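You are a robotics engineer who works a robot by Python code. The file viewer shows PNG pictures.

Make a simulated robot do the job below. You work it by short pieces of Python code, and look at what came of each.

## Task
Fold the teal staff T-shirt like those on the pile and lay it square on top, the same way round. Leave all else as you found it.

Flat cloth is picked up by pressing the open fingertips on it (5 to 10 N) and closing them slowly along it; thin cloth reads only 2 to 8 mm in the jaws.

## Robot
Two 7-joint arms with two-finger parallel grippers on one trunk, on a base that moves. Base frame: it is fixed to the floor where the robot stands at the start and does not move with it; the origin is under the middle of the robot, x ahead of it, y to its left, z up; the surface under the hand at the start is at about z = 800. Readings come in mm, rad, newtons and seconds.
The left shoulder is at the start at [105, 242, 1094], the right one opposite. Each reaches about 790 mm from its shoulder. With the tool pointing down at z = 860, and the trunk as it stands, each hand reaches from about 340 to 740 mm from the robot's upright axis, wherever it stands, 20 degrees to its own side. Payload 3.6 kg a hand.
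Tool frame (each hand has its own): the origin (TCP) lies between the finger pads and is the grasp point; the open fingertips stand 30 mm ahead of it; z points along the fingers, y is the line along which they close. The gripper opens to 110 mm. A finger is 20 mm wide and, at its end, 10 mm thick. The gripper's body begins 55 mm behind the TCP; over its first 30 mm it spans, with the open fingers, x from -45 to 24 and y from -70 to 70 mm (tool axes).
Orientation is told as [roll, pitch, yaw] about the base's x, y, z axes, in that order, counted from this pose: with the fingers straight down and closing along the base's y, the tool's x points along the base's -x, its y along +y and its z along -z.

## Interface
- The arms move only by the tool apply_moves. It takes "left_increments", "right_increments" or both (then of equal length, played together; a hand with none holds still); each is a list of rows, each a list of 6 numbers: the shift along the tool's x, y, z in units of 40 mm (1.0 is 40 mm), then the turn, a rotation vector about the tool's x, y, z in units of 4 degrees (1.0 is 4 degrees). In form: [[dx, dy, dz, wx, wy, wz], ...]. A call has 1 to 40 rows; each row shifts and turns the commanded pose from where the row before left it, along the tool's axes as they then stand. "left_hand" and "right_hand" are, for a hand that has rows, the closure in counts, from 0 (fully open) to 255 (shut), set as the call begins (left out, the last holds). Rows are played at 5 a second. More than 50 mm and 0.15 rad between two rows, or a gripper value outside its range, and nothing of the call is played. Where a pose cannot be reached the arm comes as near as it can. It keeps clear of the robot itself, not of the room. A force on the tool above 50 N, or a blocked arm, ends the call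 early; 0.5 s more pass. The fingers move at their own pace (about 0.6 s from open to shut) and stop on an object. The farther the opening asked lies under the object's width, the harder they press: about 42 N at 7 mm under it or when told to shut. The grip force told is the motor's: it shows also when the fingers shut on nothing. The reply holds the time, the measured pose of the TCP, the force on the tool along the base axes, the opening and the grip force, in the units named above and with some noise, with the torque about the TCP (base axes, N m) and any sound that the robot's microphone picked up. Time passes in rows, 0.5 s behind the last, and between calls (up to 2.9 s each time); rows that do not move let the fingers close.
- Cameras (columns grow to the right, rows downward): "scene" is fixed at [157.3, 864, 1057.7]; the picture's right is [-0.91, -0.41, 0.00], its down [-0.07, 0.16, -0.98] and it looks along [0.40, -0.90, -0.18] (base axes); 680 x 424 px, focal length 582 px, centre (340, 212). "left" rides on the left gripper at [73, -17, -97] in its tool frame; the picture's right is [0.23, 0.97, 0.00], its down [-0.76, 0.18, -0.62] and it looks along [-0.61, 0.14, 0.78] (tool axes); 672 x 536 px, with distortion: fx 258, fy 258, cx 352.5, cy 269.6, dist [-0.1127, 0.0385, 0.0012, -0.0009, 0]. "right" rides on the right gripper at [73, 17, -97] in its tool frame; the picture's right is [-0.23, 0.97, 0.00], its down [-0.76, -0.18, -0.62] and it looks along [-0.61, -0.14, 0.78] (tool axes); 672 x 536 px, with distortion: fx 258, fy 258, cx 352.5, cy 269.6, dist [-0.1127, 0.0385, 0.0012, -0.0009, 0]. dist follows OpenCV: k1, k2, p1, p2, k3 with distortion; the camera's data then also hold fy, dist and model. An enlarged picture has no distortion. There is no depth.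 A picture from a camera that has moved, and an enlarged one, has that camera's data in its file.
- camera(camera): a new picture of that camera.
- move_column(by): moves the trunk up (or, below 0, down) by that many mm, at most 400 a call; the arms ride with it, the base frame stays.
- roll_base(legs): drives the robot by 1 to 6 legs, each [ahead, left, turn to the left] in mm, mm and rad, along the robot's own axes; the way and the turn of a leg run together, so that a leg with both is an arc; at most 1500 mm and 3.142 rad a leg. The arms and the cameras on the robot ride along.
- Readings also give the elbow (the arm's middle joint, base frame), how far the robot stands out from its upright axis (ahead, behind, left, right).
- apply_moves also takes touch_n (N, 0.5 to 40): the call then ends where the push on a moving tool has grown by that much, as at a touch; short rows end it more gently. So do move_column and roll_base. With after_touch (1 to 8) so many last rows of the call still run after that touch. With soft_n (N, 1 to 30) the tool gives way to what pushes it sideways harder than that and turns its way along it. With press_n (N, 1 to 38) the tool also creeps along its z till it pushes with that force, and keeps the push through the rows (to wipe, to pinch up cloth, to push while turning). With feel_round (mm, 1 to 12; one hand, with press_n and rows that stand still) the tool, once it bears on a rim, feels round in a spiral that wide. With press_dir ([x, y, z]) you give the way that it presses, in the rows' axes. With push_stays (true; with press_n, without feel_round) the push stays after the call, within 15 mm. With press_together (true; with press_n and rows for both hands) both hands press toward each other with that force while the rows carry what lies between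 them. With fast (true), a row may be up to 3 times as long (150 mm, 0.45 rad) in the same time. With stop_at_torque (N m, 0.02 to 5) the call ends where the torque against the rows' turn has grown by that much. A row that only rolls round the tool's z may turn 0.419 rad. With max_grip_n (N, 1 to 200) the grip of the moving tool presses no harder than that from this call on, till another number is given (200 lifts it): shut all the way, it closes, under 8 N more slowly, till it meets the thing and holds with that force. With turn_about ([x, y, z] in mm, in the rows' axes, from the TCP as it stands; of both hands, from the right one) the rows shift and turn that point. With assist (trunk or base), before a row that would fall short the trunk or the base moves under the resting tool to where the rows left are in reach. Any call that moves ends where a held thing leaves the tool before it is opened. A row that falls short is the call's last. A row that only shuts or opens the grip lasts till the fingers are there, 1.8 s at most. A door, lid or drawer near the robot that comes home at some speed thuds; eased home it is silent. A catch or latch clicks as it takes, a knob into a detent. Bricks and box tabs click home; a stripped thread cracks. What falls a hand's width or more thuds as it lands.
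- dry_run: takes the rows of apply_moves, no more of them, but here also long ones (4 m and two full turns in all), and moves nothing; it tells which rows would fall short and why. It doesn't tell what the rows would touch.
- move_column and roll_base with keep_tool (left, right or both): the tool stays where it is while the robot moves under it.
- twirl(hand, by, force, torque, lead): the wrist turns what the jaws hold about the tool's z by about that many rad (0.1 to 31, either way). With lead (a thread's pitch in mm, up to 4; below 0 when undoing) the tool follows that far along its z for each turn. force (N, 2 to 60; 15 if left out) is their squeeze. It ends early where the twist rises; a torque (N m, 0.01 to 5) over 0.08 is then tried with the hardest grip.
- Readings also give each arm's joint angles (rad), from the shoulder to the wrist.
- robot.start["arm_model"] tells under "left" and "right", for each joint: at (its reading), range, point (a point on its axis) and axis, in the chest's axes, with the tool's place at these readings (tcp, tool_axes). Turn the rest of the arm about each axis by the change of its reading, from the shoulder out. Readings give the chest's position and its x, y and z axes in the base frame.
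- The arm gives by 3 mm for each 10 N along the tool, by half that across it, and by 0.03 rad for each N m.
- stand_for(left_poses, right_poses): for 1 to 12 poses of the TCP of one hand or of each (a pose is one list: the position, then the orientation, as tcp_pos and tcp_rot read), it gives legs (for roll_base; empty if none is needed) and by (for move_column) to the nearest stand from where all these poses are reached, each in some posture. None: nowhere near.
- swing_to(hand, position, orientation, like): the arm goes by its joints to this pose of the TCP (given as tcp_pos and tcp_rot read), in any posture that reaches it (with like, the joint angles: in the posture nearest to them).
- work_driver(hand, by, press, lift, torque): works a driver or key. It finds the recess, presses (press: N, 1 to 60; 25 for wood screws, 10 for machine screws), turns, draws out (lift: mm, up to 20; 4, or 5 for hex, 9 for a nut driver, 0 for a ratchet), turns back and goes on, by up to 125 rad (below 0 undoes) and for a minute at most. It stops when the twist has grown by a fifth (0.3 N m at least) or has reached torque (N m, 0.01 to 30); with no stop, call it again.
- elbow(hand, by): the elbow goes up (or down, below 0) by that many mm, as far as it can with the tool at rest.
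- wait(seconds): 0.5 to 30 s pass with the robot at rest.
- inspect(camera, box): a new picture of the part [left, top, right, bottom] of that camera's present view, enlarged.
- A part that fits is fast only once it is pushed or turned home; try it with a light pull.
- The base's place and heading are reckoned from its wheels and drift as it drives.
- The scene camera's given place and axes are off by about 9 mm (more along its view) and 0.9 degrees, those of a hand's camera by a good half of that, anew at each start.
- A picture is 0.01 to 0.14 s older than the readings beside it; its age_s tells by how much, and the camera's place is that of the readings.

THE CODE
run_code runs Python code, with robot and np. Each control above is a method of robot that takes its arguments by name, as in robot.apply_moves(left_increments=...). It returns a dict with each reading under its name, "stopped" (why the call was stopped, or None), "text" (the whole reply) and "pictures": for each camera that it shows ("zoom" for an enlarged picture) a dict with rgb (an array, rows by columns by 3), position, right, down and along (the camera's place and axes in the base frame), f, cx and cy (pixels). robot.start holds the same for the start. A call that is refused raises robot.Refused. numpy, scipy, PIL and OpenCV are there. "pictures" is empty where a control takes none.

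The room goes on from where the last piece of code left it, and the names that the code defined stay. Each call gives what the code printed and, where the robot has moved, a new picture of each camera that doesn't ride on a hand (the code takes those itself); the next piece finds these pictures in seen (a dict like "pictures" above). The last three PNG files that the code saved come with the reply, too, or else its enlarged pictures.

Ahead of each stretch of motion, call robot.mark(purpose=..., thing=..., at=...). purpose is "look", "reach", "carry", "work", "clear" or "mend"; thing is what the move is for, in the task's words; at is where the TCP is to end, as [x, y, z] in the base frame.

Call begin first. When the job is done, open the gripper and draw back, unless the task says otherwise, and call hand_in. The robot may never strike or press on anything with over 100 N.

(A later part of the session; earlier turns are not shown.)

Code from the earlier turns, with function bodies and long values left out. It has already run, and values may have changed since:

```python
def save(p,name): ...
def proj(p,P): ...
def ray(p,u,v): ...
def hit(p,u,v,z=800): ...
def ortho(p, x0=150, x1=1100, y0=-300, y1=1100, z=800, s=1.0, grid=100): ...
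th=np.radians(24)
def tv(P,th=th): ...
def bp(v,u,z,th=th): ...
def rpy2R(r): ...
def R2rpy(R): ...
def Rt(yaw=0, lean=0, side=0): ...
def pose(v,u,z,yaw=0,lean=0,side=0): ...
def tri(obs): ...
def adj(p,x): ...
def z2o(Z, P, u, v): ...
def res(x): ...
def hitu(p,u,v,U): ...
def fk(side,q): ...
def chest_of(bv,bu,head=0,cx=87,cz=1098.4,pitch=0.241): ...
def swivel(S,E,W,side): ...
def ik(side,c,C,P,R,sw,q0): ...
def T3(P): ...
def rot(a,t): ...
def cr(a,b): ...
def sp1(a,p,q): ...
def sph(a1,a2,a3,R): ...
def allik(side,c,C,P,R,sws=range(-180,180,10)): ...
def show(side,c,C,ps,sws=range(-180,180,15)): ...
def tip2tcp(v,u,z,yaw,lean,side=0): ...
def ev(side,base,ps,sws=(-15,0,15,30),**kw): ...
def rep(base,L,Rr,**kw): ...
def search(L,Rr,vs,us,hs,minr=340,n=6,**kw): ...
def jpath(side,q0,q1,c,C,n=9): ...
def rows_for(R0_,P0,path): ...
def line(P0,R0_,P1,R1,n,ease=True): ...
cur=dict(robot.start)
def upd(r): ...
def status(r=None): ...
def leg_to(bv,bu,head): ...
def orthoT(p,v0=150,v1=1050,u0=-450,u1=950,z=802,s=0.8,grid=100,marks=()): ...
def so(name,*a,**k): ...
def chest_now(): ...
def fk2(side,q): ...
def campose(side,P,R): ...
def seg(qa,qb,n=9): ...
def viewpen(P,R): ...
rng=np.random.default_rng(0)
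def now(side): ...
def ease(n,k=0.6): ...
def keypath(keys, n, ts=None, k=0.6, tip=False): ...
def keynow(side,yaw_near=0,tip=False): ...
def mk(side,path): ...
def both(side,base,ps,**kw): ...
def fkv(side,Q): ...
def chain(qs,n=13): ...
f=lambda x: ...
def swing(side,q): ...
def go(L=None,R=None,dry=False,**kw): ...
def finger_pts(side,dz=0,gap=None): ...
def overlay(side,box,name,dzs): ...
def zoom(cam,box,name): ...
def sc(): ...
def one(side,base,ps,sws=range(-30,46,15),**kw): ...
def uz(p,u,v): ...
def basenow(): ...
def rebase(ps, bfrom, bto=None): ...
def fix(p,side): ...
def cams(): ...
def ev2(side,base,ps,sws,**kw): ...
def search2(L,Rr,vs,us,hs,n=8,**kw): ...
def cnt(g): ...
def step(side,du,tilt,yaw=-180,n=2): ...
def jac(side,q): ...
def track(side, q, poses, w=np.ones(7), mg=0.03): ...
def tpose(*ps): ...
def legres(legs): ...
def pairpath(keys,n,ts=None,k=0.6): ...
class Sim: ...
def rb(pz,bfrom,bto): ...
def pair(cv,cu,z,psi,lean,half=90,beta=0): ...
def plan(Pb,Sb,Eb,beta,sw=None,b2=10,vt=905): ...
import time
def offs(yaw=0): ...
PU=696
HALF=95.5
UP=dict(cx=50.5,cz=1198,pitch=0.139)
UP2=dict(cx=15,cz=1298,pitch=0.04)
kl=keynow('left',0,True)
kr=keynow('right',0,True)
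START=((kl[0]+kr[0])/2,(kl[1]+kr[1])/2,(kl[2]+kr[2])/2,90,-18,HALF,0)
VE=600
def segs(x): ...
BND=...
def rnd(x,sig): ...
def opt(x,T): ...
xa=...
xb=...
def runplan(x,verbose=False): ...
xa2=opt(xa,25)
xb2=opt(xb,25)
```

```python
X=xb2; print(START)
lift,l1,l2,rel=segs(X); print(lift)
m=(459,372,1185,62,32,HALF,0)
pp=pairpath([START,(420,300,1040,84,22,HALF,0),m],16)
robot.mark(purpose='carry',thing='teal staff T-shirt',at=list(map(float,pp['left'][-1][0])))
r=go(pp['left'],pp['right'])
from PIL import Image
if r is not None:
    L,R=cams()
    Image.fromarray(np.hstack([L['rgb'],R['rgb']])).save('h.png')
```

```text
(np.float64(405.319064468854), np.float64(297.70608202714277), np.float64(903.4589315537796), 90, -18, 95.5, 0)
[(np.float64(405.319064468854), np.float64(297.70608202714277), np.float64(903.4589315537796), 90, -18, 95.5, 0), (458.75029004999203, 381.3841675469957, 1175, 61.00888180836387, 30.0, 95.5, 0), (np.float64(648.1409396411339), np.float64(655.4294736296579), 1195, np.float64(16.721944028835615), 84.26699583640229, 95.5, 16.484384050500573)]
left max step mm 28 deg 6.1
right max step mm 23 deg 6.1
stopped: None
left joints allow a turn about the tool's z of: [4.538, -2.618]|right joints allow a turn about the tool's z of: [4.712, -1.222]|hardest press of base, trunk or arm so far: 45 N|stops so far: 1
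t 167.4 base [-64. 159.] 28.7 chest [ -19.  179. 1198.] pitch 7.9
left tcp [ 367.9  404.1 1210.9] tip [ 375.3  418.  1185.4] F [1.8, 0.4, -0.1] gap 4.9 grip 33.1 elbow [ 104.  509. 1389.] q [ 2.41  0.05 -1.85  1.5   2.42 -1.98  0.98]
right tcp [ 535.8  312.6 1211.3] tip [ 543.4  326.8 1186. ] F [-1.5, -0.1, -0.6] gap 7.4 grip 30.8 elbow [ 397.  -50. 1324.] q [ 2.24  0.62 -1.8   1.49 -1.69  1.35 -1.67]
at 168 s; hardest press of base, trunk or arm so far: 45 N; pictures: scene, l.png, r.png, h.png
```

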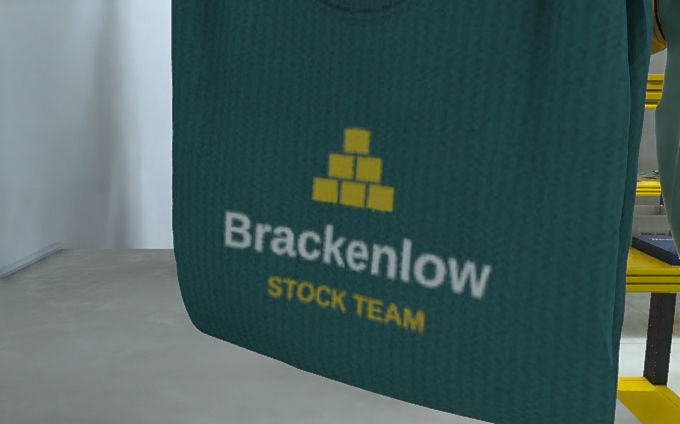

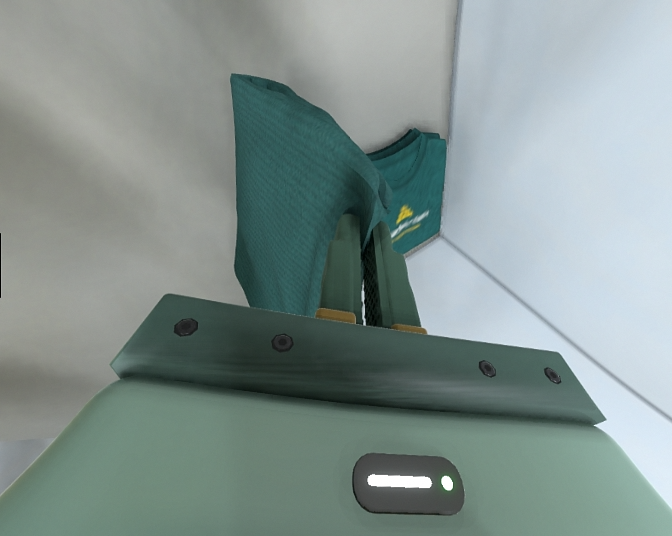

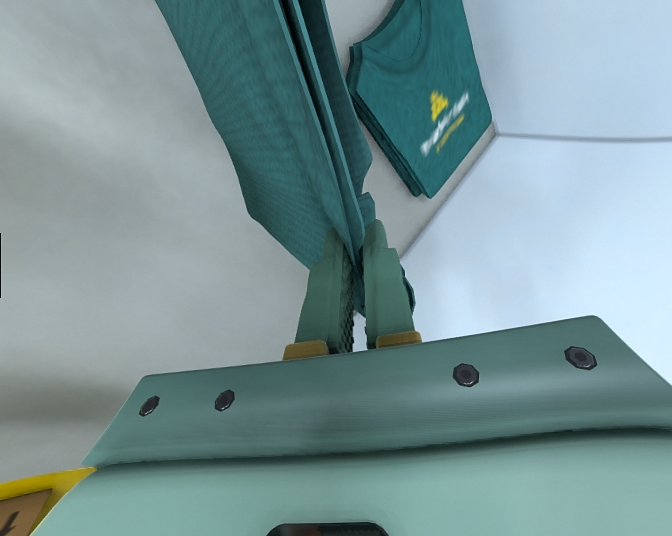

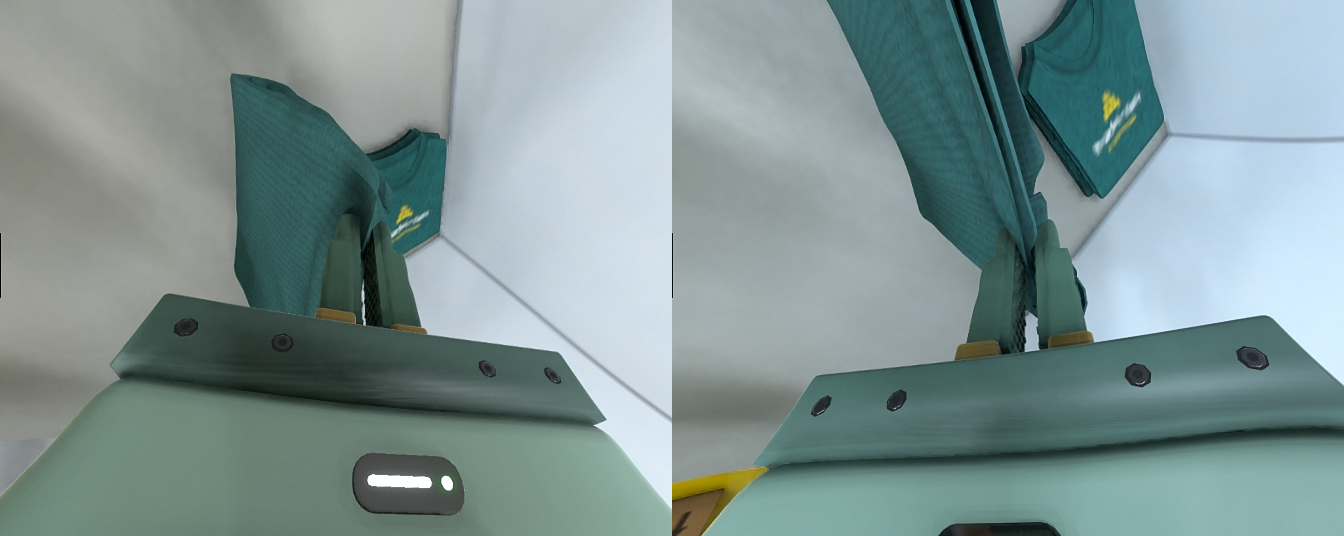

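```python
S=sc()
def ray(p,c,r_):
    d=np.array(p['along'])+np.array(p['right'])*(c-p['cx'])/p['f']+np.array(p['down'])*(r_-p['cy'])/p['f']; return np.array(p['position']),d
A=np.array(bp(375.3,418,1185)); B=np.array(bp(543.4,326.8,1186)); e=(B-A)/np.linalg.norm(B-A); n=np.cross(e,[0,0,1.]); 
print(tv(n*1000))
for off in (0,-15,-30):
  print('off',off)
  for px in [(198,331),(260,357),(330,383),(420,406),(500,423),(174,280),(172,100),(648,50),(625,280),(615,420),(356,128),(356,10)]:
    o,d=ray(S,*px); t=((A+off*n-o)@n)/(d@n); P=o+t*d; print(px,np.round(T3(P)),round((P-A)@e))
```

```text
[-476.87 -878.96]
off 0
(198, 331) [594. 299. 896.] 247
(260, 357) [543. 327. 887.] 189
(330, 383) [492. 355. 881.] 131
(420, 406) [436. 385. 882.] 67
(500, 423) [393. 409. 884.] 18
(174, 280) [614. 289. 933.] 270
(172, 100) [ 609.  291. 1069.] 265
(648, 50) [ 341.  437. 1091.] -39
(625, 280) [342. 436. 978.] -39
(615, 420) [340. 437. 902.] -41
(356, 128) [ 477.  363. 1052.] 115
(356, 10) [ 478.  363. 1120.] 116
off -15
(198, 331) [589. 319. 904.] 233
(260, 357) [540. 346. 896.] 178
(330, 383) [492. 372. 890.] 123
(420, 406) [438. 401. 890.] 62
(500, 423) [397. 423. 892.] 15
(174, 280) [608. 309. 939.] 255
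(172, 100) [ 603.  312. 1068.] 250
(648, 50) [ 348.  450. 1090.] -40
(625, 280) [348. 450. 982.] -40
(615, 420) [347. 450. 910.] -41
(356, 128) [ 477.  380. 1052.] 107
(356, 10) [ 478.  379. 1118.] 108
off -30
(198, 331) [584. 339. 911.] 220
(260, 357) [538. 364. 904.] 167
(330, 383) [492. 389. 898.] 115
(420, 406) [440. 417. 898.] 56
(500, 423) [401. 438. 901.] 12
(174, 280) [602. 329. 945.] 240
(172, 100) [ 597.  332. 1068.] 235
(648, 50) [ 355.  463. 1088.] -40
(625, 280) [355. 463. 986.] -40
(615, 420) [354. 464. 917.] -42
(356, 128) [ 478.  397. 1053.] 99
(356, 10) [ 478.  396. 1115.] 101
at 170 s; hardest press of base, trunk or arm so far: 45 N; pictures: none, as the robot has not moved
```

```python
import cv2
print({k:v for k,v in L.items() if k!='rgb'})
def ray(p,u,v):
    if p.get('dist') is not None and np.any(p['dist']):
        K=np.array([[p['f'],0,p['cx']],[0,p.get('fy',p['f']),p['cy']],[0,0,1.]])
        x,y=cv2.undistortPointsIter(np.array([[[u,v]]],float),K,np.array(p['dist'],float),None,None,(cv2.TERM_CRITERIA_COUNT|cv2.TERM_CRITERIA_EPS,60,1e-9))[0,0]
    else: x,y=(u-p['cx'])/p['f'],(v-p['cy'])/p['f']
    d=np.array(p['along'])+np.array(p['right'])*x+np.array(p['down'])*y
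    return d/np.linalg.norm(d)
so('o.png',R,500,1000,480,930,850,2,50)
START=(459,372,1185,62,32,HALF,0)
def segs(x):
    b1,bm,b2=x['b']; l1,lm,le=x['l']; fm=x['fm']; vt=x['vt']
    top=(vt,PU,1185,0,l1,HALF,b1); t2=rb(top,x['Sb'],basenow())
    lift=[START,t2]
    mid=(vt-(vt-VE)*fm,PU,1148-280*fm+20,0,lm,HALF,bm); end=(VE,PU,868,0,le,HALF,b2)
    return lift,[top,(vt,PU,1148,0,l1,HALF,b1),mid],[mid,end],[end,(VE-60,PU-5,870,0,le-15,HALF,b2),(VE-85,PU-25,915,0,le-30,HALF,b2)]
PU=704
X['vt']=895
print(runplan(X,True))
X=opt(X,20); runplan(X,True)
```

```text
{'position': array([  95.42,  454.97, 1282.33]), 'right': array([-0.17,  0.84,  0.51]), 'down': array([ 0.75, -0.23,  0.62]), 'along': array([ 0.64,  0.49, -0.59]), 'f': 258.0, 'cx': 352.5, 'cy': 269.6, 'fy': 258.0, 'dist': array([-0.11,  0.04,  0.  , -0.  ,  0.  ]), 'model': 'radial', 'age_s': 0.031}
lift: 
   left el u 515..607 zmin 1222 end [ 142.  576. 1222.] mg 0.46 err 0.1 q [ 1.83  0.17 -1.91  0.61  0.53 -0.56  0.13]
   right el u -42..199 zmin 1224 end [ 336.  199. 1224.] mg 0.06 err 0.2 q [ 1.85 -0.19 -2.04  0.5  -2.79  0.64 -0.12]
lay1: 
   left el u 723..782 zmin 977 end [296. 782. 977.] mg 0.38 err 0.0 q [ 0.82  0.23 -0.3   1.48  0.26 -0.84 -1.02]
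   right el u 355..369 zmin 1211 end [ 455.  369. 1264.] mg 0.03 err 14.6 q [ 2.03 -0.3  -2.53  1.19 -2.82  1.23  0.39]
lay2: 
   left el u 772..782 zmin 902 end [151. 772. 902.] mg 0.59 err 0.1 q [ 0.28  0.29 -0.2   1.92  0.37 -1.27 -0.86]
   right el u 370..387 zmin 1221 end [ 451.  387. 1221.] mg 0.04 err 0.1 q [ 1.88 -0.36 -2.48  1.54 -2.77  1.32  0.49]
release: 
   left el u 691..763 zmin 899 end [228. 691. 911.] mg 0.16 err 0.0 q [ 0.47 -0.05  0.05  2.12  1.09 -2.71 -0.46]
   right el u 331..373 zmin 1244 end [ 470.  331. 1284.] mg 0.10 err 0.0 q [ 2.06 -0.14 -2.16  1.74 -2.11  1.18  0.05]
-115.66918217394934
9.8 {'Sb': [82.44, 422.6, 12.95], 'Eb': [6.88, 488.31, 32.57], 'b': [15.77, 12.33, 15.0], 'l': [87.4, 80.0, 53.33], 'm': [475.15, 385.38, 69.13, 31.42], 'fm': 0.2891245013066925, 'sw': -75, 'keep': False, 'hi': False, 'vt': 895}
lift: 
   left el u 514..606 zmin 1216 end [ 145.  572. 1216.] mg 0.46 err 0.2 q [ 1.81  0.15 -1.93  0.59  0.36 -0.53  0.28]
   right el u -43..197 zmin 1239 end [ 335.  197. 1239.] mg 0.05 err 0.1 q [ 1.92 -0.2  -2.35  0.59 -2.77  0.68  0.18]
lay1: 
   left el u 722..759 zmin 1009 end [ 333.  759. 1009.] mg 0.36 err 0.0 q [ 0.98  0.13 -0.3   1.3   0.16 -0.85 -0.98]
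   right el u 355..359 zmin 1224 end [ 465.  356. 1279.] mg 0.00 err 0.1 q [ 2.07 -0.24 -2.55  1.13 -2.78  1.05  0.41]
lay2: 
   left el u 758..762 zmin 900 end [158. 758. 900.] mg 0.55 err 0.1 q [ 0.31  0.24 -0.18  1.91  0.39 -1.33 -0.89]
   right el u 359..392 zmin 1232 end [ 452.  392. 1232.] mg 0.03 err 0.1 q [ 1.92 -0.37 -2.5   1.56 -2.71  1.26  0.53]
release: 
   left el u 665..744 zmin 897 end [240. 665. 917.] mg 0.12 err 0.1 q [ 0.51 -0.14  0.1   2.09  1.02 -2.75 -0.53]
   right el u 336..378 zmin 1255 end [ 470.  336. 1295.] mg 0.09 err 0.0 q [ 2.1  -0.15 -2.2   1.74 -2.02  1.11  0.05]
at 170 s; hardest press of base, trunk or arm so far: 45 N; pictures: o.png
```

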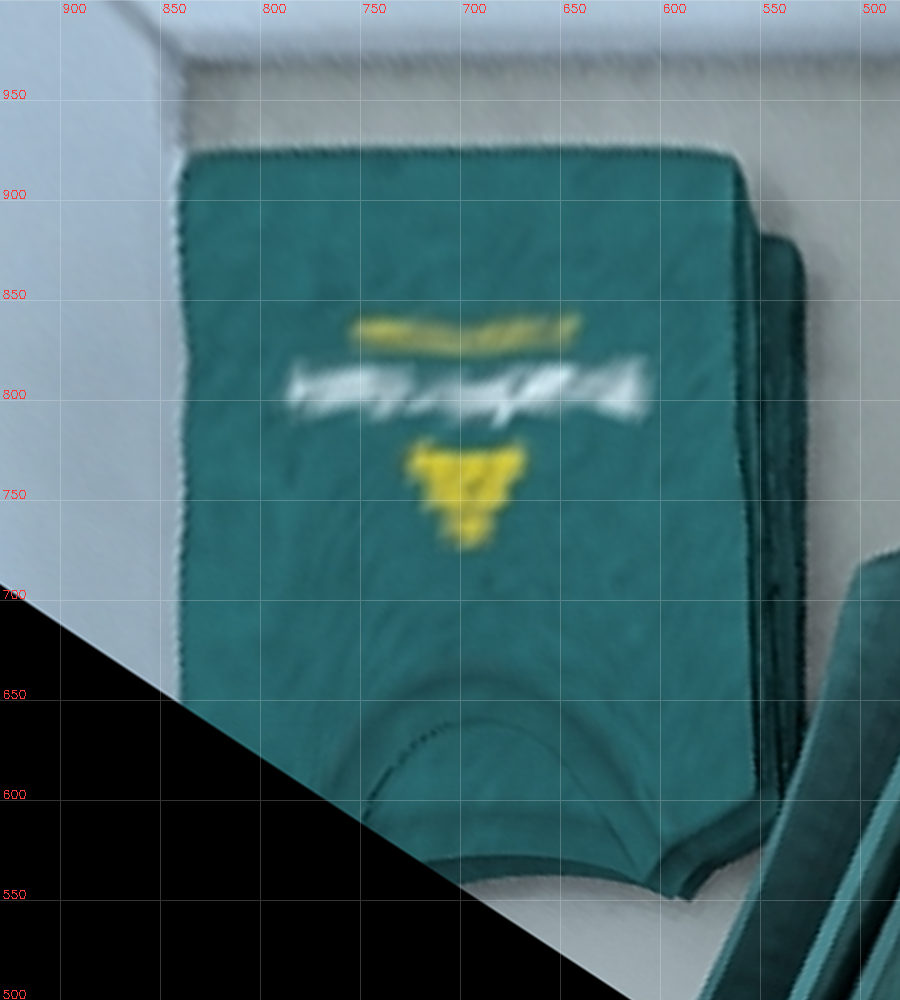

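```python
lift,l1,l2,rel=segs(X)
B=basenow()
def cat(*ps): return {s_:sum([p[s_] for p in ps],[]) for s_ in ('left','right')}
rbk=lambda ks:[rb(k,X['Sb'],B) for k in ks]
pa=cat(pairpath(lift,12),pairpath(rbk(l1),9),pairpath(rbk(l2),12),pairpath(rbk(rel),6))
go(pa['left'],pa['right'],dry=True)
for s_ in ('left','right'):
    print(s_,robot.stand_for(**{s_+'_poses':[ [*map(float,P),*map(float,__import__('scipy').spatial.transform.Rotation.from_matrix(R_@np.diag([-1,1,-1.])).as_euler('xyz'))] for P,R_ in pa[s_][11::4]]})['text'])
```

```text
left max step mm 44 deg 7.0
right max step mm 32 deg 7.0
DRY: every row is in reach
left legs: [[150.0, -75.0, 0.0]]
by: 0.0
right legs: [[75.0, 150.0, 0.0]]
by: 0.0
at 171 s; hardest press of base, trunk or arm so far: 45 N; pictures: scene
```

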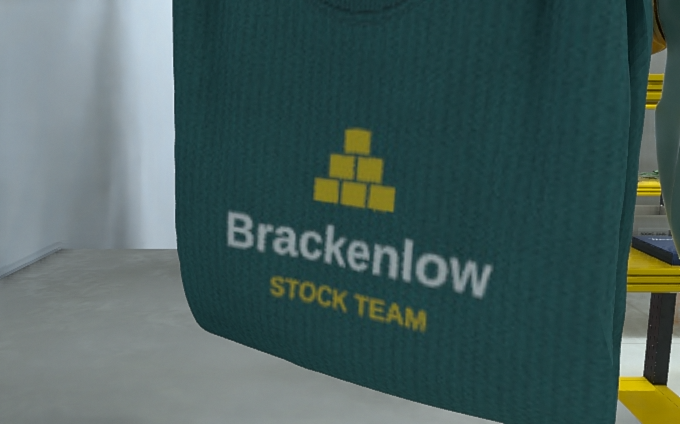

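```python
pp=pairpath(lift,22)
robot.mark(purpose='carry',thing='teal staff T-shirt',at=list(map(float,pp['left'][-1][0])))
r=go(pp['left'],pp['right'])
if r is not None:
    L,R=cams()
```

```text
left max step mm 24 deg 3.9
right max step mm 15 deg 3.9
stopped: None
left joints allow a turn about the tool's z of: [3.665, -6.283]|right joints allow a turn about the tool's z of: [2.967, -3.142]|hardest press of base, trunk or arm so far: 45 N|stops so far: 1
t 176.3 base [-64. 159.] 28.7 chest [ -19.  179. 1199.] pitch 7.9
left tcp [ 589.   726.  1187.7] tip [ 614.6  741.7 1186.3] F [-0.1, -0.9, -0.8] gap 4.9 grip 33.1 elbow [ 143.  571. 1223.] q [ 1.82  0.17 -1.97  0.62  0.37 -0.53  0.32]
right tcp [ 641.5  542.9 1184.6] tip [ 667.1  558.5 1183.1] F [-0.5, 0.7, -1.6] gap 6.7 grip 29.5 elbow [ 336.  196. 1228.] q [ 1.87 -0.19 -2.17  0.55 -2.86  0.69  0.06]
at 176 s; hardest press of base, trunk or arm so far: 45 N; pictures: scene, l.png, r.png
```

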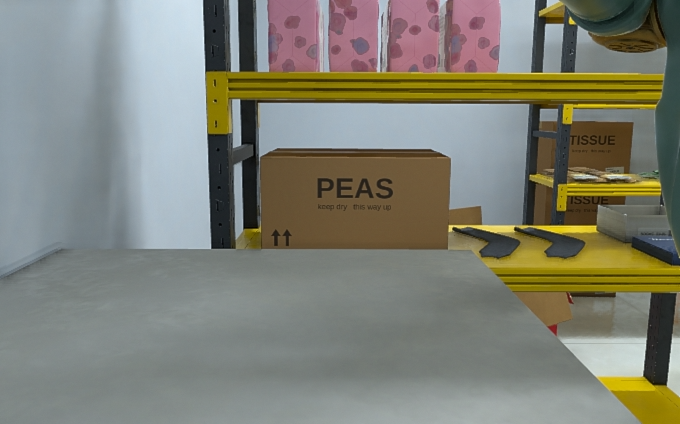

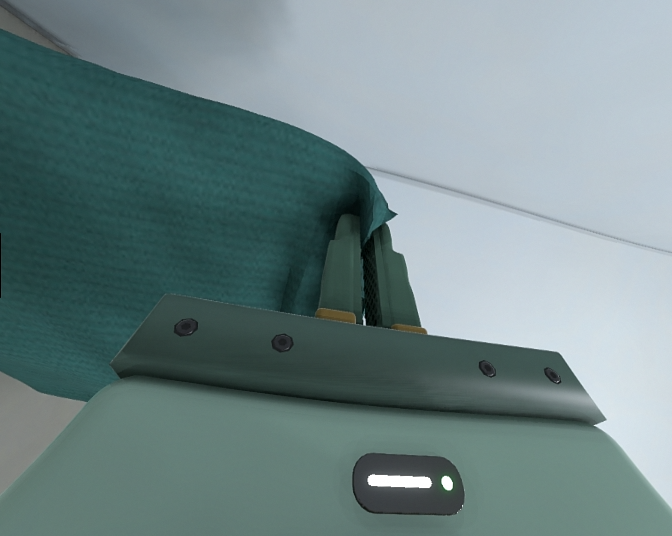

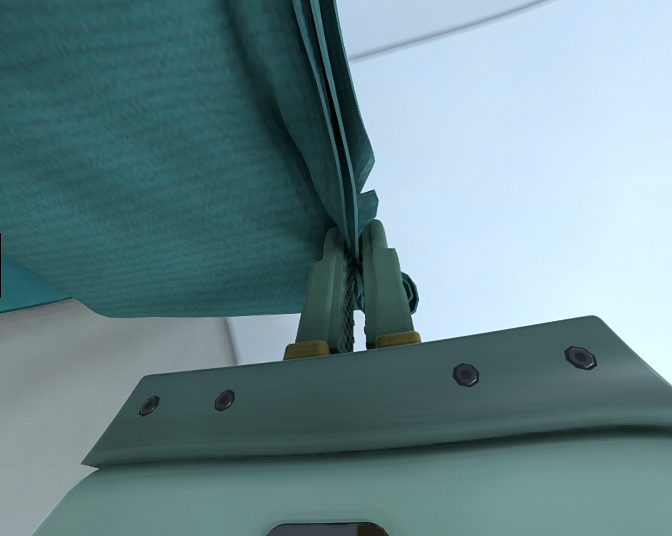

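```python
for sw in (-45,-60,-75,-90):
    sm=Sim(basenow(),UP); sm.elbow('left',sw); sm.ride(basenow()); sm.rep(str(sw))
print(X['Sb'],leg_to(*X['Sb']))
```

```text
-45: 
   left el u 563..563 zmin 1150 end [ 147.  563. 1150.] mg 0.51 err 0.0 q [ 1.5   0.1  -0.79  0.62 -0.03 -0.55 -0.48]
   right el u 198..198 zmin 1226 end [ 336.  198. 1226.] mg 0.01 err 0.0 q [ 1.87 -0.19 -2.17  0.55 -2.86  0.69  0.06]
-60: 
   left el u 551..551 zmin 1140 end [ 152.  551. 1140.] mg 0.44 err 0.0 q [ 1.45  0.04 -0.53  0.62 -0.12 -0.53 -0.67]
   right el u 198..198 zmin 1226 end [ 336.  198. 1226.] mg 0.01 err 0.0 q [ 1.87 -0.19 -2.17  0.55 -2.86  0.69  0.06]
-75: 
   left el u 537..537 zmin 1134 end [ 158.  537. 1134.] mg 0.37 err 0.0 q [ 1.42 -0.03 -0.28  0.62 -0.21 -0.5  -0.86]
   right el u 198..198 zmin 1226 end [ 336.  198. 1226.] mg 0.01 err 0.0 q [ 1.87 -0.19 -2.17  0.55 -2.86  0.69  0.06]
-90: 
   left el u 522..522 zmin 1132 end [ 164.  522. 1132.] mg 0.30 err 0.0 q [ 1.41 -0.1  -0.03  0.62 -0.3  -0.46 -1.06]
   right el u 198..198 zmin 1226 end [ 336.  198. 1226.] mg 0.01 err 0.0 q [ 1.87 -0.19 -2.17  0.55 -2.86  0.69  0.06]
(82.44408906829908, 422.59997198149347, 12.950615322609218) [231.44067163314048, 194.8465362456143, -0.2740901019826024]
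at 176 s; hardest press of base, trunk or arm so far: 45 N; pictures: none, as the robot has not moved
```

```python
robot.mark(purpose='carry',thing='teal staff T-shirt',at=list(map(float,pair(895,PU,1185,0,87,HALF,16)['left'][0])))
r=robot.elbow(hand='left',by=-89); status(r); print(r['text'][:600])
```

```text
stopped: None
hardest press of base, trunk or arm so far: 45 N|stops so far: 1
t 178.8 base [-64. 159.] 28.7 chest [ -19.  179. 1199.] pitch 7.9
left tcp [ 590.3  725.  1187.9] tip [ 615.9  740.6 1186.5] F [0.5, -0.4, -1.2] gap 4.9 grip 32.9 elbow [ 158.  536. 1138.] q [ 1.43 -0.01 -0.36  0.61 -0.19 -0.51 -0.79]
right tcp [ 641.1  542.9 1184.1] tip [ 666.8  558.4 1182.6] F [-0.2, 0.4, -0.8] gap 6.7 grip 29.2 elbow [ 338.  193. 1226.] q [ 1.87 -0.19 -2.17  0.56 -2.86  0.7   0.06]
t: 178.8
left_tcp_pos: [244.4, 902.4, 1187.9]
left_tcp_rot: [1.524, -0.003, -0.602]
left_contact_force: [0.5, -0.4, -1.2]
left_moment: [-0.12, 0.07, -0.03]
left_finger_gap: 4.9
left_gripper_force: 32.9
left_joint angles: [1.433, -0.005, -0.361, 0.613, -0.19, -0.508, -0.794]
left_elbow: [-73.5, 553.7, 1138.3]
right_tcp_pos: [364.9, 756.7, 1184.1]
right_tcp_rot: [1.52, 0.002, -0.607]
right_contact_force: [-0.2, 0.4, -0.8]
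right_moment: [-0.1, 0.05, 0.03]
right_finger_gap: 6.7
right_gripper_force: 29.2
right_joint angles: [1.868, -0.192, -2.175, 0.555, -2.861, 0.698, 0.059]
right_elbow: [230.0, 3
at 179 s; hardest press of base, trunk or arm so far: 45 N; pictures: scene
```

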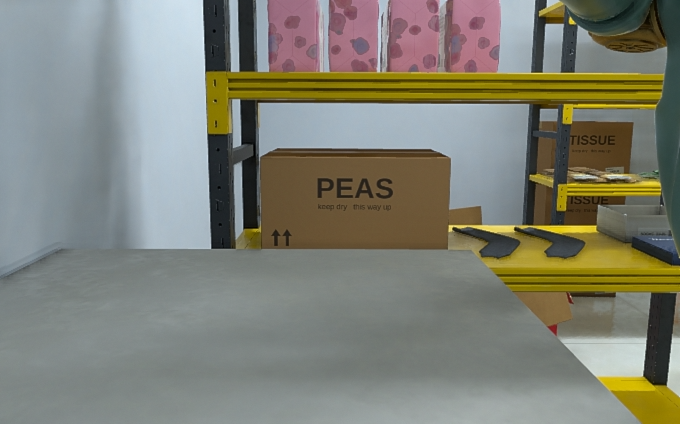

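```python
leg=leg_to(*X['Sb']); B=basenow()
P,Rl=now('left'); camw=P+Rl@np.array([73,-17,-97.]); c0=np.array(tv(camw))
x,y,h=cur['robot x, y, heading']; mx=0
for t in np.linspace(0.05,1,20):
    dh=leg[2]*t; V=np.array([[np.sin(dh),-(1-np.cos(dh))],[1-np.cos(dh),np.sin(dh)]])/dh
    d=np.array([[np.cos(h),-np.sin(h)],[np.sin(h),np.cos(h)]])@V@np.array(leg[:2])*t
    b=(*tv(np.array([x+d[0],y+d[1],0])),np.degrees(h+dh-th))
    c=rb((c0[0],c0[1],0,0),B,b); mx=max(mx,c[1])
print(c0,c,mx,b)
if mx<855:
    r=robot.roll_base(legs=[leg]); status(r); L,R=cams()
```

```text
[468.89 736.13] (np.float64(751.8719730775466), np.float64(833.796853970558), 0, np.float64(-15.704206049913436)) 833.796853970558 (np.float64(82.44408906829905), np.float64(422.59997198149335), np.float64(12.950615322609218))
stopped: None
hardest press of base, trunk or arm so far: 45 N|stops so far: 1
t 183.7 base [ 86. 424.] 12.8 chest [ 136.  436. 1199.] pitch 7.9
left tcp [ 869.   794.9 1188.2] tip [ 897.9  803.  1186.8] F [0.7, -0.9, -0.9] gap 4.9 grip 33.5 elbow [ 405.  734. 1136.] q [ 1.43 -0.   -0.36  0.62 -0.18 -0.51 -0.8 ]
right tcp [ 869.1  603.3 1184.8] tip [ 898.   611.3 1183.3] F [0.5, 1.4, -1.6] gap 6.7 grip 29.5 elbow [ 482.  352. 1226.] q [ 1.87 -0.19 -2.17  0.56 -2.86  0.7   0.06]
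at 184 s; hardest press of base, trunk or arm so far: 45 N; pictures: scene, l.png, r.png
```

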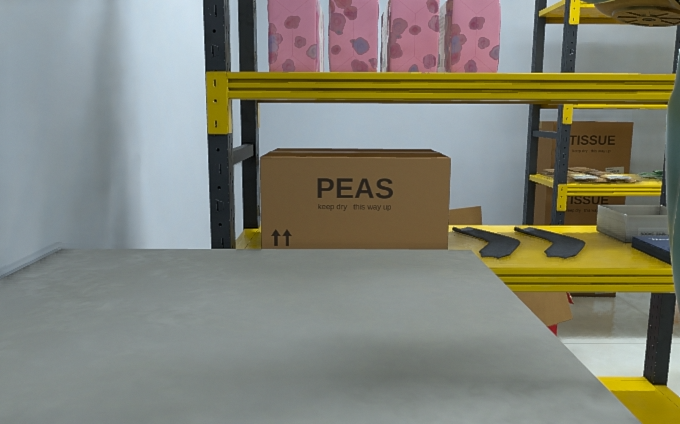

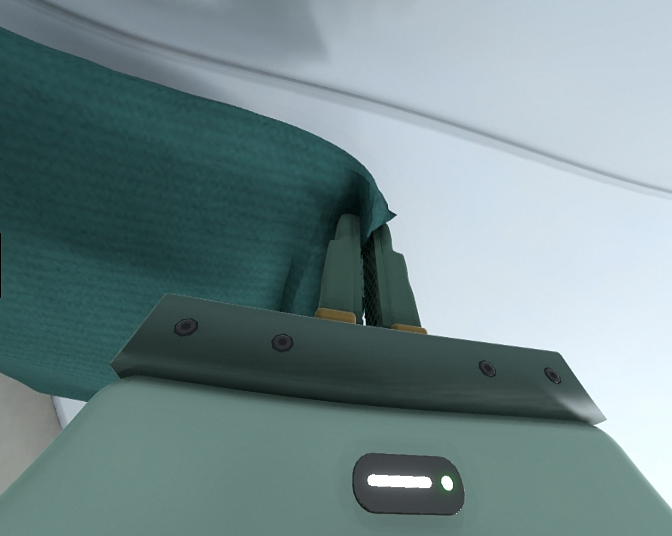

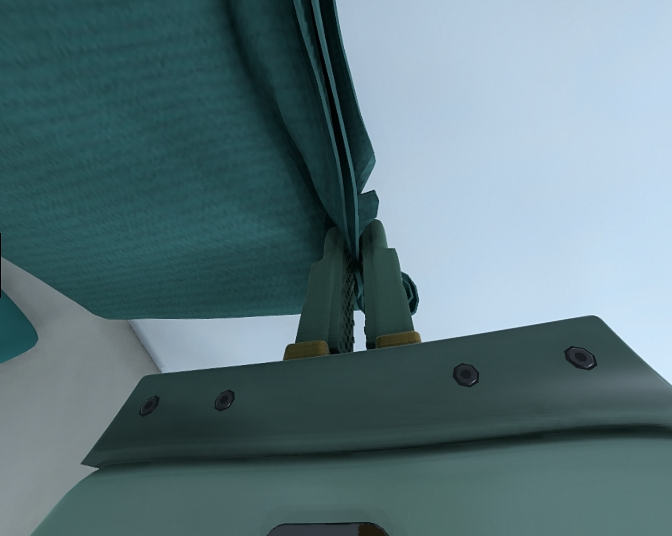

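```python
def hitu(p,c,r_,u):
    o=np.array(T3(p['position'])); d=np.array(T3(ray(p,c,r_)*1000))/1000; return o+d*(u-o[1])/d[1]
def hitv(p,c,r_,v):
    o=np.array(T3(p['position'])); d=np.array(T3(ray(p,c,r_)*1000))/1000; return o+d*(v-o[0])/d[0]
print('Rcam',T3(R['position']),'Lcam',T3(L['position']))
for px in [(37,338),(30,347),(2,362),(2,292),(22,315)]: print(px,np.round(T3(hit(R,*px,848))))
print('wall foot',[np.round(T3(hit(R,*px,800))) for px in [(131,321),(160,370)]],[np.round(T3(hit(L,*px,800))) for px in [(52,397),(62,425)]])
for px in [(300,315),(200,317),(105,318),(85,311),(40,282),(2,259)]: print(px,[np.round(hitu(R,*px,u)) for u in (550,565)])
for px in [(375,170),(330,140),(250,108),(150,80),(60,50),(2,28)]: print(px,[np.round(hitu(L,*px,u)) for u in (845,855)])
for px in [(85,400),(40,391),(2,373)]: print(px,[np.round(hitu(L,*px,u)) for u in (550,565)])
```

```text
Rcam [ 757.  653. 1203.] Lcam [ 755.  837. 1169.]
(37, 338) [910. 568. 848.]
(30, 347) [903. 563. 848.]
(2, 362) [886. 562. 848.]
(2, 292) [915. 618. 848.]
(22, 315) [913. 593. 848.]
wall foot [array([1019.,  515.,  800.]), array([1015.,  420.,  800.])] [array([1029.,  418.,  800.]), array([1030.,  351.,  800.])]
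(300, 315) [array([ 926.,  550., 1118.]), array([ 901.,  565., 1131.])]
(200, 317) [array([ 943.,  550., 1007.]), array([ 916.,  565., 1035.])]
(105, 318) [array([969., 550., 840.]), array([938., 565., 893.])]
(85, 311) [array([1001.,  550.,  758.]), array([966., 565., 823.])]
(40, 282) [array([1262.,  550.,  209.]), array([1188.,  565.,  354.])]
(2, 259) [array([ 2895.,   550., -3206.]), array([ 2584.,   565., -2564.])]
(375, 170) [array([2347.,  845., 1335.]), array([4337.,  855., 1543.])]
(330, 140) [array([ 874.,  845., 1160.]), array([1022.,  855., 1148.])]
(250, 108) [array([ 828.,  845., 1142.]), array([ 920.,  855., 1108.])]
(150, 80) [array([ 820.,  845., 1123.]), array([ 901.,  855., 1065.])]
(60, 50) [array([ 817.,  845., 1109.]), array([ 895.,  855., 1034.])]
(2, 28) [array([ 818.,  845., 1101.]), array([ 896.,  855., 1016.])]
(85, 400) [array([943., 550., 946.]), array([933., 565., 958.])]
(40, 391) [array([948., 550., 900.]), array([938., 565., 914.])]
(2, 373) [array([964., 550., 850.]), array([953., 565., 867.])]
at 184 s; hardest press of base, trunk or arm so far: 45 N; pictures: none, as the robot has not moved
```

```python
PU=697
k0=(898,707,1185,0,87.4,HALF,15.6)
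K1=[k0,(876,PU,1147,0,85,HALF,15),(795,PU,1082,0,80,HALF,13),(725,PU,1014,0,72,HALF,14)]
K2=[K1[-1],(655,PU,940,0,62,HALF,14.5),(600,PU,870,0,53,HALF,15)]
K3=[K2[-1],(540,PU-5,872,0,40,HALF,15),(515,PU-25,915,0,25,HALF,15)]
sm=Sim(basenow(),UP)
for nm,K in (('1',K1),('2',K2),('3',K3)): sm.arms(pairpath(K,8)); sm.rep(nm)
pa=cat(pairpath(K1,16),pairpath(K2,12),pairpath(K3,8)); go(pa['left'],pa['right'],dry=True)
```

```text
1: 
   left el u 734..768 zmin 947 end [267. 767. 947.] mg 0.41 err 0.1 q [ 0.68  0.2  -0.28  1.69  0.23 -1.13 -0.87]
   right el u 337..363 zmin 1244 end [ 459.  363. 1294.] mg 0.00 err 0.3 q [ 2.13 -0.27 -2.54  1.49 -2.82  1.22  0.53]
2: 
   left el u 765..767 zmin 901 end [160. 765. 901.] mg 0.58 err 0.2 q [ 0.3   0.26 -0.22  1.94  0.39 -1.36 -0.83]
   right el u 365..390 zmin 1238 end [ 456.  390. 1238.] mg 0.03 err 0.2 q [ 1.94 -0.36 -2.5   1.6  -2.71  1.26  0.55]
3: 
   left el u 673..765 zmin 896 end [232. 673. 911.] mg 0.16 err 0.0 q [ 0.47 -0.1   0.05  2.13  1.03 -2.71 -0.49]
   right el u 333..390 zmin 1242 end [ 475.  333. 1297.] mg 0.04 err 0.0 q [ 2.1  -0.14 -2.2   1.8  -2.1   1.13  0.11]
left max step mm 22 deg 4.7
right max step mm 22 deg 4.7
DRY: every row is in reach
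at 184 s; hardest press of base, trunk or arm so far: 45 N; pictures: scene
```

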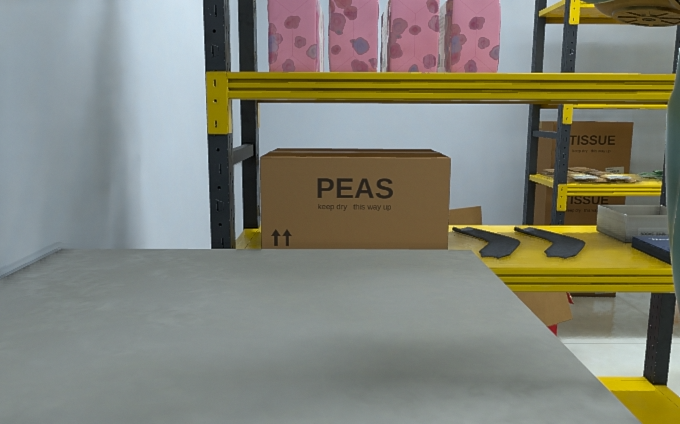

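```python
pp=pairpath(K1,20)
robot.mark(purpose='carry',thing='teal staff T-shirt',at=list(map(float,pair(*K2[-1])['left'][0])))
r=go(pp['left'],pp['right'])
if r is not None: L,R=cams()
```

```text
left max step mm 17 deg 1.1
right max step mm 17 deg 1.1
stopped: None
left joints allow a turn about the tool's z of: [4.014, -1.396]|right joints allow a turn about the tool's z of: [2.443, -3.491]|hardest press of base, trunk or arm so far: 45 N|stops so far: 1
t 189.0 base [ 86. 424.] 12.8 chest [ 135.  436. 1202.] pitch 7.8
left tcp [ 698.5  786.3 1023. ] tip [ 726.2  793.1 1013.7] F [1.1, -0.8, -0.2] gap 4.9 grip 33.2 elbow [264. 772. 950.] q [ 0.68  0.21 -0.3   1.69  0.23 -1.13 -0.85]
right tcp [ 697.5  596.5 1023.5] tip [ 725.2  603.3 1014.2] F [-0.3, 0.3, -0.6] gap 6.7 grip 29.2 elbow [ 464.  357. 1286.] q [ 2.09 -0.24 -2.5   1.47 -2.85  1.25  0.47]
at 189 s; hardest press of base, trunk or arm so far: 45 N; pictures: scene, l.png, r.png
```

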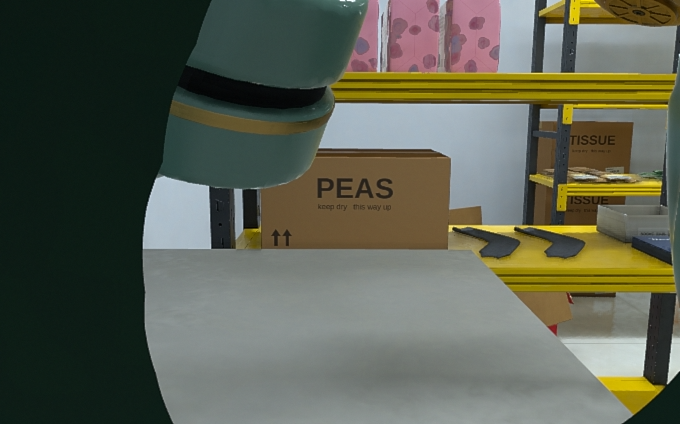

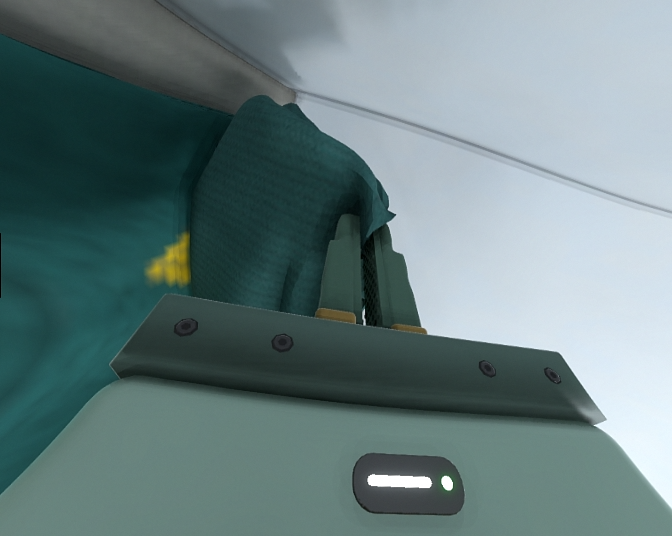

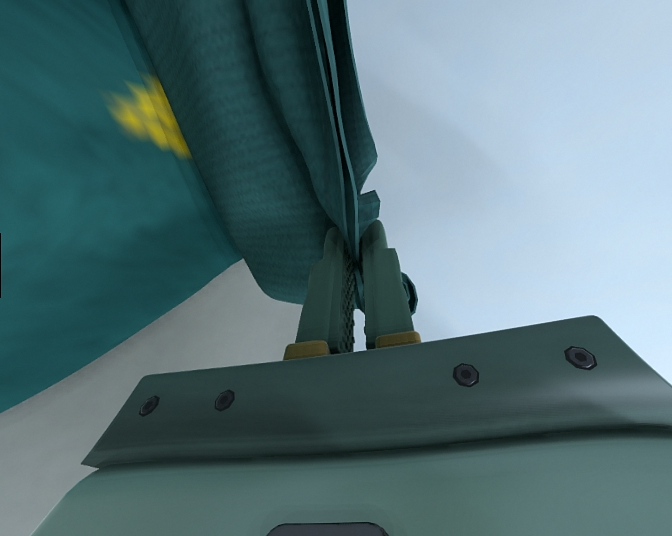

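```python
print('Rcam',T3(R['position']),'Lcam',T3(L['position']))
print('R pile edge',[np.round(T3(hit(R,*px,848))) for px in [(243,258),(150,322),(60,378),(2,410)]])
print('R contact',[np.round(T3(hit(R,*px,848))) for px in [(243,258),(190,155),(158,78),(125,5)]])
print('L pile edge',[np.round(T3(hit(L,*px,848))) for px in [(232,115),(150,88),(60,55),(2,36)]])
print('L contact',[np.round(T3(hit(L,*px,848))) for px in [(232,115),(205,170),(191,215),(190,290)]])
for px in [(243,108),(255,96),(272,98),(292,103),(310,125),(345,148)]: print(px,[np.round(hitv(L,*px,v)) for v in (760,790)])
for px in [(250,272),(265,296),(300,303)]: print(px,[np.round(hitv(R,*px,v)) for v in (760,790)])
print('wall',[np.round(T3(hit(L,*px,800))) for px in [(165,5),(230,55),(295,92)]])
```

```text
Rcam [ 595.  648. 1065.] Lcam [ 584.  831. 1033.]
R pile edge [array([790., 559., 848.]), array([679., 554., 848.]), array([624., 554., 848.]), array([605., 555., 848.])]
R contact [array([790., 559., 848.]), array([769., 669., 848.]), array([765., 728., 848.]), array([763., 767., 848.])]
L pile edge [array([818., 832., 848.]), array([736., 833., 848.]), array([695., 832., 848.]), array([681., 830., 848.])]
L contact [array([818., 832., 848.]), array([791., 779., 848.]), array([778., 737., 848.]), array([781., 651., 848.])]
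(243, 108) [array([760., 838., 902.]), array([790., 840., 880.])]
(255, 96) [array([760., 848., 910.]), array([790., 851., 889.])]
(272, 98) [array([760., 850., 923.]), array([790., 853., 905.])]
(292, 103) [array([760., 850., 938.]), array([790., 853., 922.])]
(310, 125) [array([760., 840., 954.]), array([790., 842., 941.])]
(345, 148) [array([760., 833., 982.]), array([790., 833., 973.])]
(250, 272) [array([760., 558., 884.]), array([790., 542., 852.])]
(265, 296) [array([760., 532., 893.]), array([790., 511., 862.])]
(300, 303) [array([760., 528., 933.]), array([790., 506., 909.])]
wall [array([791., 893., 800.]), array([864., 890., 800.]), array([1020.,  895.,  800.])]
at 189 s; hardest press of base, trunk or arm so far: 45 N; pictures: none, as the robot has not moved
```

```python
K2=[(725,697,1014,0,72,HALF,14),(655,696,942,0,62,HALF,14.5),(602,696,874,0,53,HALF,15)]
pp=pairpath(K2,14)
r=go(pp['left'],pp['right'])
if r is not None: L,R=cams()
```

```text
left max step mm 17 deg 1.8
right max step mm 17 deg 1.8
stopped: None
left joints allow a turn about the tool's z of: [4.014, -1.047]|right joints allow a turn about the tool's z of: [2.618, -3.491]|hardest press of base, trunk or arm so far: 45 N|stops so far: 1
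t 193.0 base [ 86. 424.] 12.8 chest [ 136.  437. 1199.] pitch 7.9
left tcp [579.5 785.6 891.2] tip [602.8 791.9 873.3] F [-0.2, 0.5, -0.8] gap 4.8 grip 33.0 elbow [160. 768. 902.] q [ 0.31  0.27 -0.23  1.94  0.38 -1.36 -0.81]
right tcp [579.5 592.6 890.6] tip [602.8 599.  872.7] F [1.1, 0.3, 1.0] gap 6.6 grip 29.3 elbow [ 478.  364. 1217.] q [ 1.85 -0.24 -2.39  1.62 -2.85  1.39  0.39]
at 193 s; hardest press of base, trunk or arm so far: 45 N; pictures: scene, l.png, r.png
```

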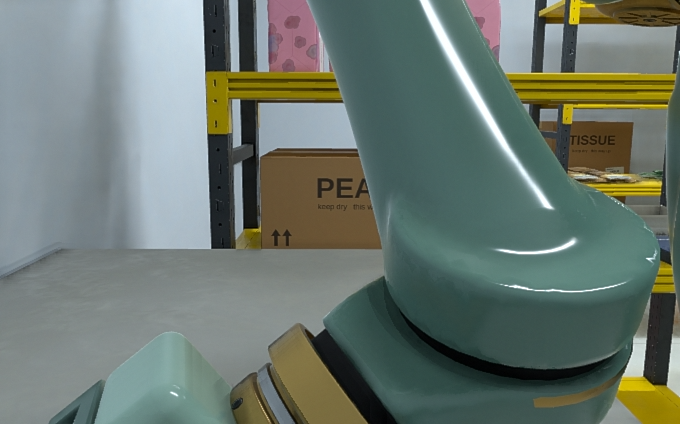

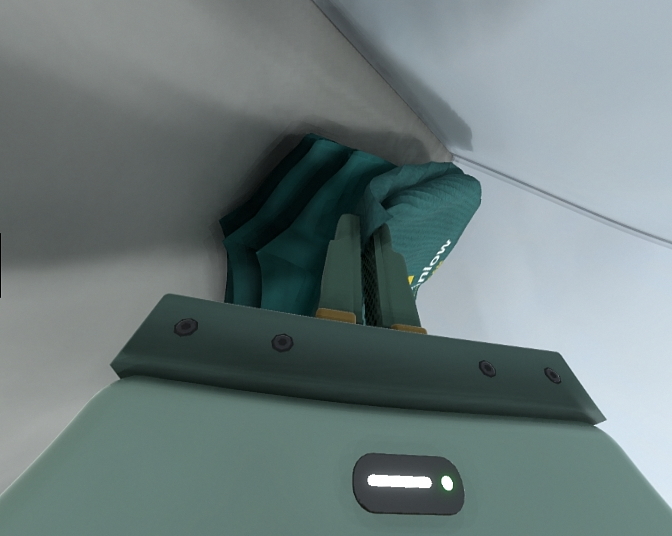

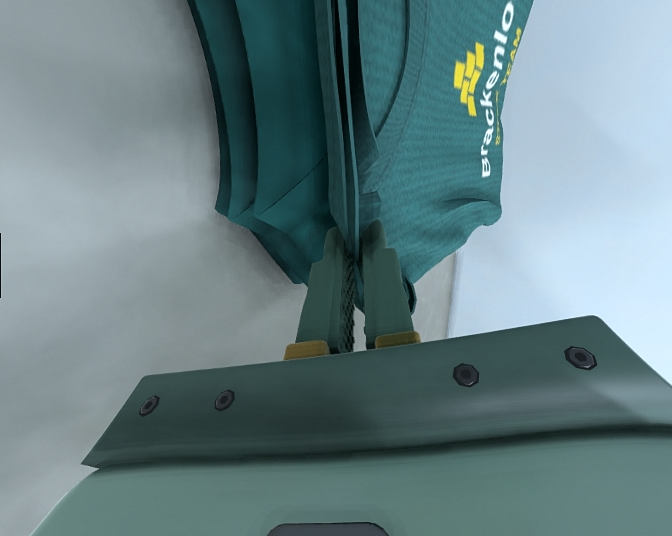

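```python
ZL=zoom('left',[200,100,500,340],'zl.png'); ZR=zoom('right',[180,0,560,330],'zr.png')
```

```text
at 193 s; hardest press of base, trunk or arm so far: 45 N; pictures: zl.png, zr.png
```

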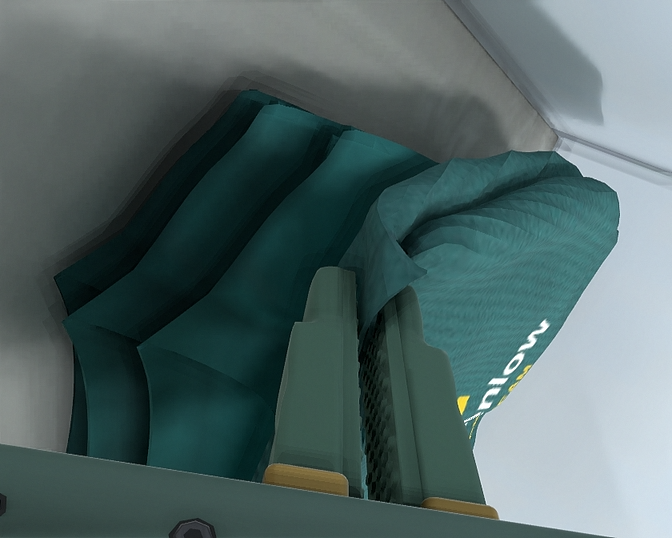

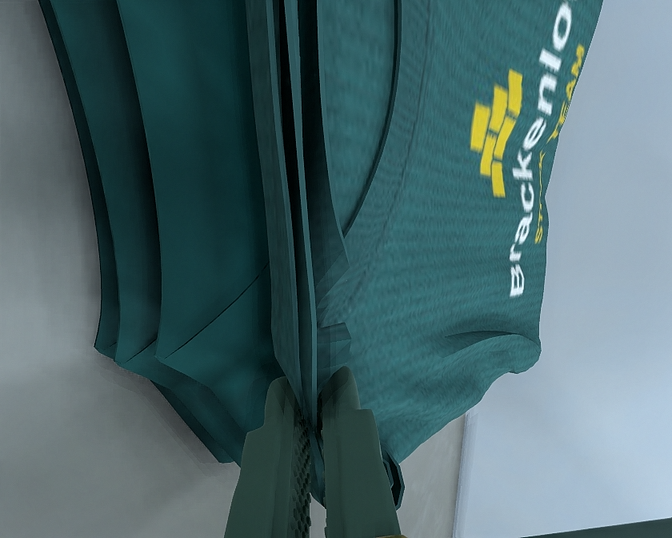

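```python
ZLf=fix(ZL,'left'); ZRf=fix(ZR,'right')
for nm,a,b in [('o',(519,355),(562,15)),('l',(503,378),(553,50)),('n',(490,397),(547,85))]:
    Xp,e=tri([(ZLf,*a),(ZRf,*b)]); print(nm,np.round(T3(Xp)),np.round(e,1))
for z in (825,835,845):
    print(z,'L tip',np.round(T3(hit(ZLf,138,346,z))),'L sh',np.round(T3(hit(ZLf,345,130,z))),'R tip',np.round(T3(hit(ZRf,158,357,z))))
print('bottom',np.round(T3(hit(ZLf,53,277,802))),np.round(T3(hit(ZLf,243,91,805))),np.round(T3(hit(ZRf,95,347,802))),np.round(T3(hit(ZRf,222,462,802))))
for z in (865,875,885):
    print(z,'B',np.round(T3(hit(ZRf,516,294,z))),'w',np.round(T3(hit(ZLf,543,322,z))),'tri top',np.round(T3(hit(ZRf,473,128,z))),'neck',np.round(T3(hit(ZRf,345,235,z))),np.round(T3(hit(ZRf,397,20,z))))
for z in (870,875):
    print(z,'near edge',[np.round(T3(hit(ZRf,*px,z))) for px in [(247,5),(262,200),(273,340),(318,5),(325,150),(348,262),(347,328)]])
```

```text
o [815. 753. 892.] [0.8 0.8]
l [808. 737. 892.] [0.9 0.9]
n [808. 722. 891.] [1.3 1.3]
825 L tip [577. 756. 825.] L sh [642. 831. 825.] R tip [570. 616. 825.]
835 L tip [567. 763. 835.] L sh [626. 831. 835.] R tip [564. 619. 835.]
845 L tip [557. 770. 845.] L sh [610. 831. 845.] R tip [559. 621. 845.]
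bottom [563. 767. 802.] [612. 829. 805.] [558. 621. 802.] [605. 547. 802.]
865 B [939. 595. 865.] w [1074.  738.  865.] tri top [772. 704. 865.] neck [638. 652. 865.] [677. 724. 865.]
875 B [892. 600. 875.] w [984. 752. 875.] tri top [743. 698. 875.] neck [623. 652. 875.] [658. 716. 875.]
885 B [845. 606. 885.] w [895. 765. 885.] tri top [714. 692. 885.] neck [608. 651. 885.] [639. 708. 885.]
870 near edge [array([590., 703., 870.]), array([588., 662., 870.]), array([586., 623., 870.]), array([619., 711., 870.]), array([620., 677., 870.]), array([632., 643., 870.]), array([630., 618., 870.])]
875 near edge [array([585., 700., 875.]), array([583., 661., 875.]), array([581., 624., 875.]), array([612., 707., 875.]), array([613., 675., 875.]), array([624., 643., 875.]), array([622., 620., 875.])]
at 193 s; hardest press of base, trunk or arm so far: 45 N; pictures: none, as the robot has not moved
```

```python
for px in [(540,350),(520,372),(500,375),(470,410),(400,462),(403,505)]: print('R',px,[np.round(hitu(ZRf,*px,u)) for u in (545,560,575)])
for px in [(618,215),(600,182),(555,152),(512,151),(445,162),(385,190),(428,272)]: print('L',px,[np.round(hitu(ZLf,*px,u)) for u in (825,835,845)])
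for px in [(548,200),(570,100),(600,5)]: print('Rsil',px,[np.round(hitv(ZRf,*px,v)) for v in (860,890,920)])
for px in [(600,265),(560,330),(520,385),(480,420)]: print('Lsil',px,[np.round(hitv(ZLf,*px,v)) for v in (860,890,920)])
print(T3(ZLf['position']),T3(ZRf['position']))
```

```text
R (540, 350) [array([925., 545., 896.]), array([862., 560., 906.]), array([800., 575., 915.])]
R (520, 372) [array([844., 545., 897.]), array([793., 560., 906.]), array([742., 575., 915.])]
R (500, 375) [array([830., 545., 885.]), array([781., 560., 896.]), array([732., 575., 907.])]
R (470, 410) [array([745., 545., 889.]), array([709., 560., 899.]), array([672., 575., 910.])]
R (400, 462) [array([658., 545., 881.]), array([634., 560., 893.]), array([610., 575., 904.])]
R (403, 505) [array([625., 545., 900.]), array([606., 560., 908.]), array([587., 575., 917.])]
L (618, 215) [array([348., 825., 944.]), array([555., 835., 924.]), array([762., 845., 905.])]
L (600, 182) [array([400., 825., 942.]), array([520., 835., 925.]), array([640., 845., 908.])]
L (555, 152) [array([412., 825., 946.]), array([512., 835., 923.]), array([612., 845., 899.])]
L (512, 151) [array([395., 825., 955.]), array([524., 835., 916.]), array([653., 845., 878.])]
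L (445, 162) [array([ 180.,  825., 1051.]), array([667., 835., 853.]), array([1154.,  845.,  655.])]
L (385, 190) [array([561., 825., 888.]), array([412., 835., 962.]), array([ 263.,  845., 1036.])]
L (428, 272) [array([507., 825., 920.]), array([448., 835., 940.]), array([389., 845., 961.])]
Rsil (548, 200) [array([860., 668., 893.]), array([890., 670., 887.]), array([920., 671., 882.])]
Rsil (570, 100) [array([860., 724., 896.]), array([890., 730., 891.]), array([920., 737., 885.])]
Rsil (600, 5) [array([860., 767., 903.]), array([890., 776., 898.]), array([920., 786., 893.])]
Lsil (600, 265) [array([860., 819., 901.]), array([890., 818., 899.]), array([920., 818., 896.])]
Lsil (560, 330) [array([860., 772., 901.]), array([890., 767., 898.]), array([920., 762., 896.])]
Lsil (520, 385) [array([860., 725., 897.]), array([890., 717., 894.]), array([920., 708., 891.])]
Lsil (480, 420) [array([860., 686., 885.]), array([890., 675., 882.]), array([920., 664., 878.])]
[472. 831. 932.] [494. 648. 960.]
at 193 s; hardest press of base, trunk or arm so far: 45 N; pictures: none, as the robot has not moved
```

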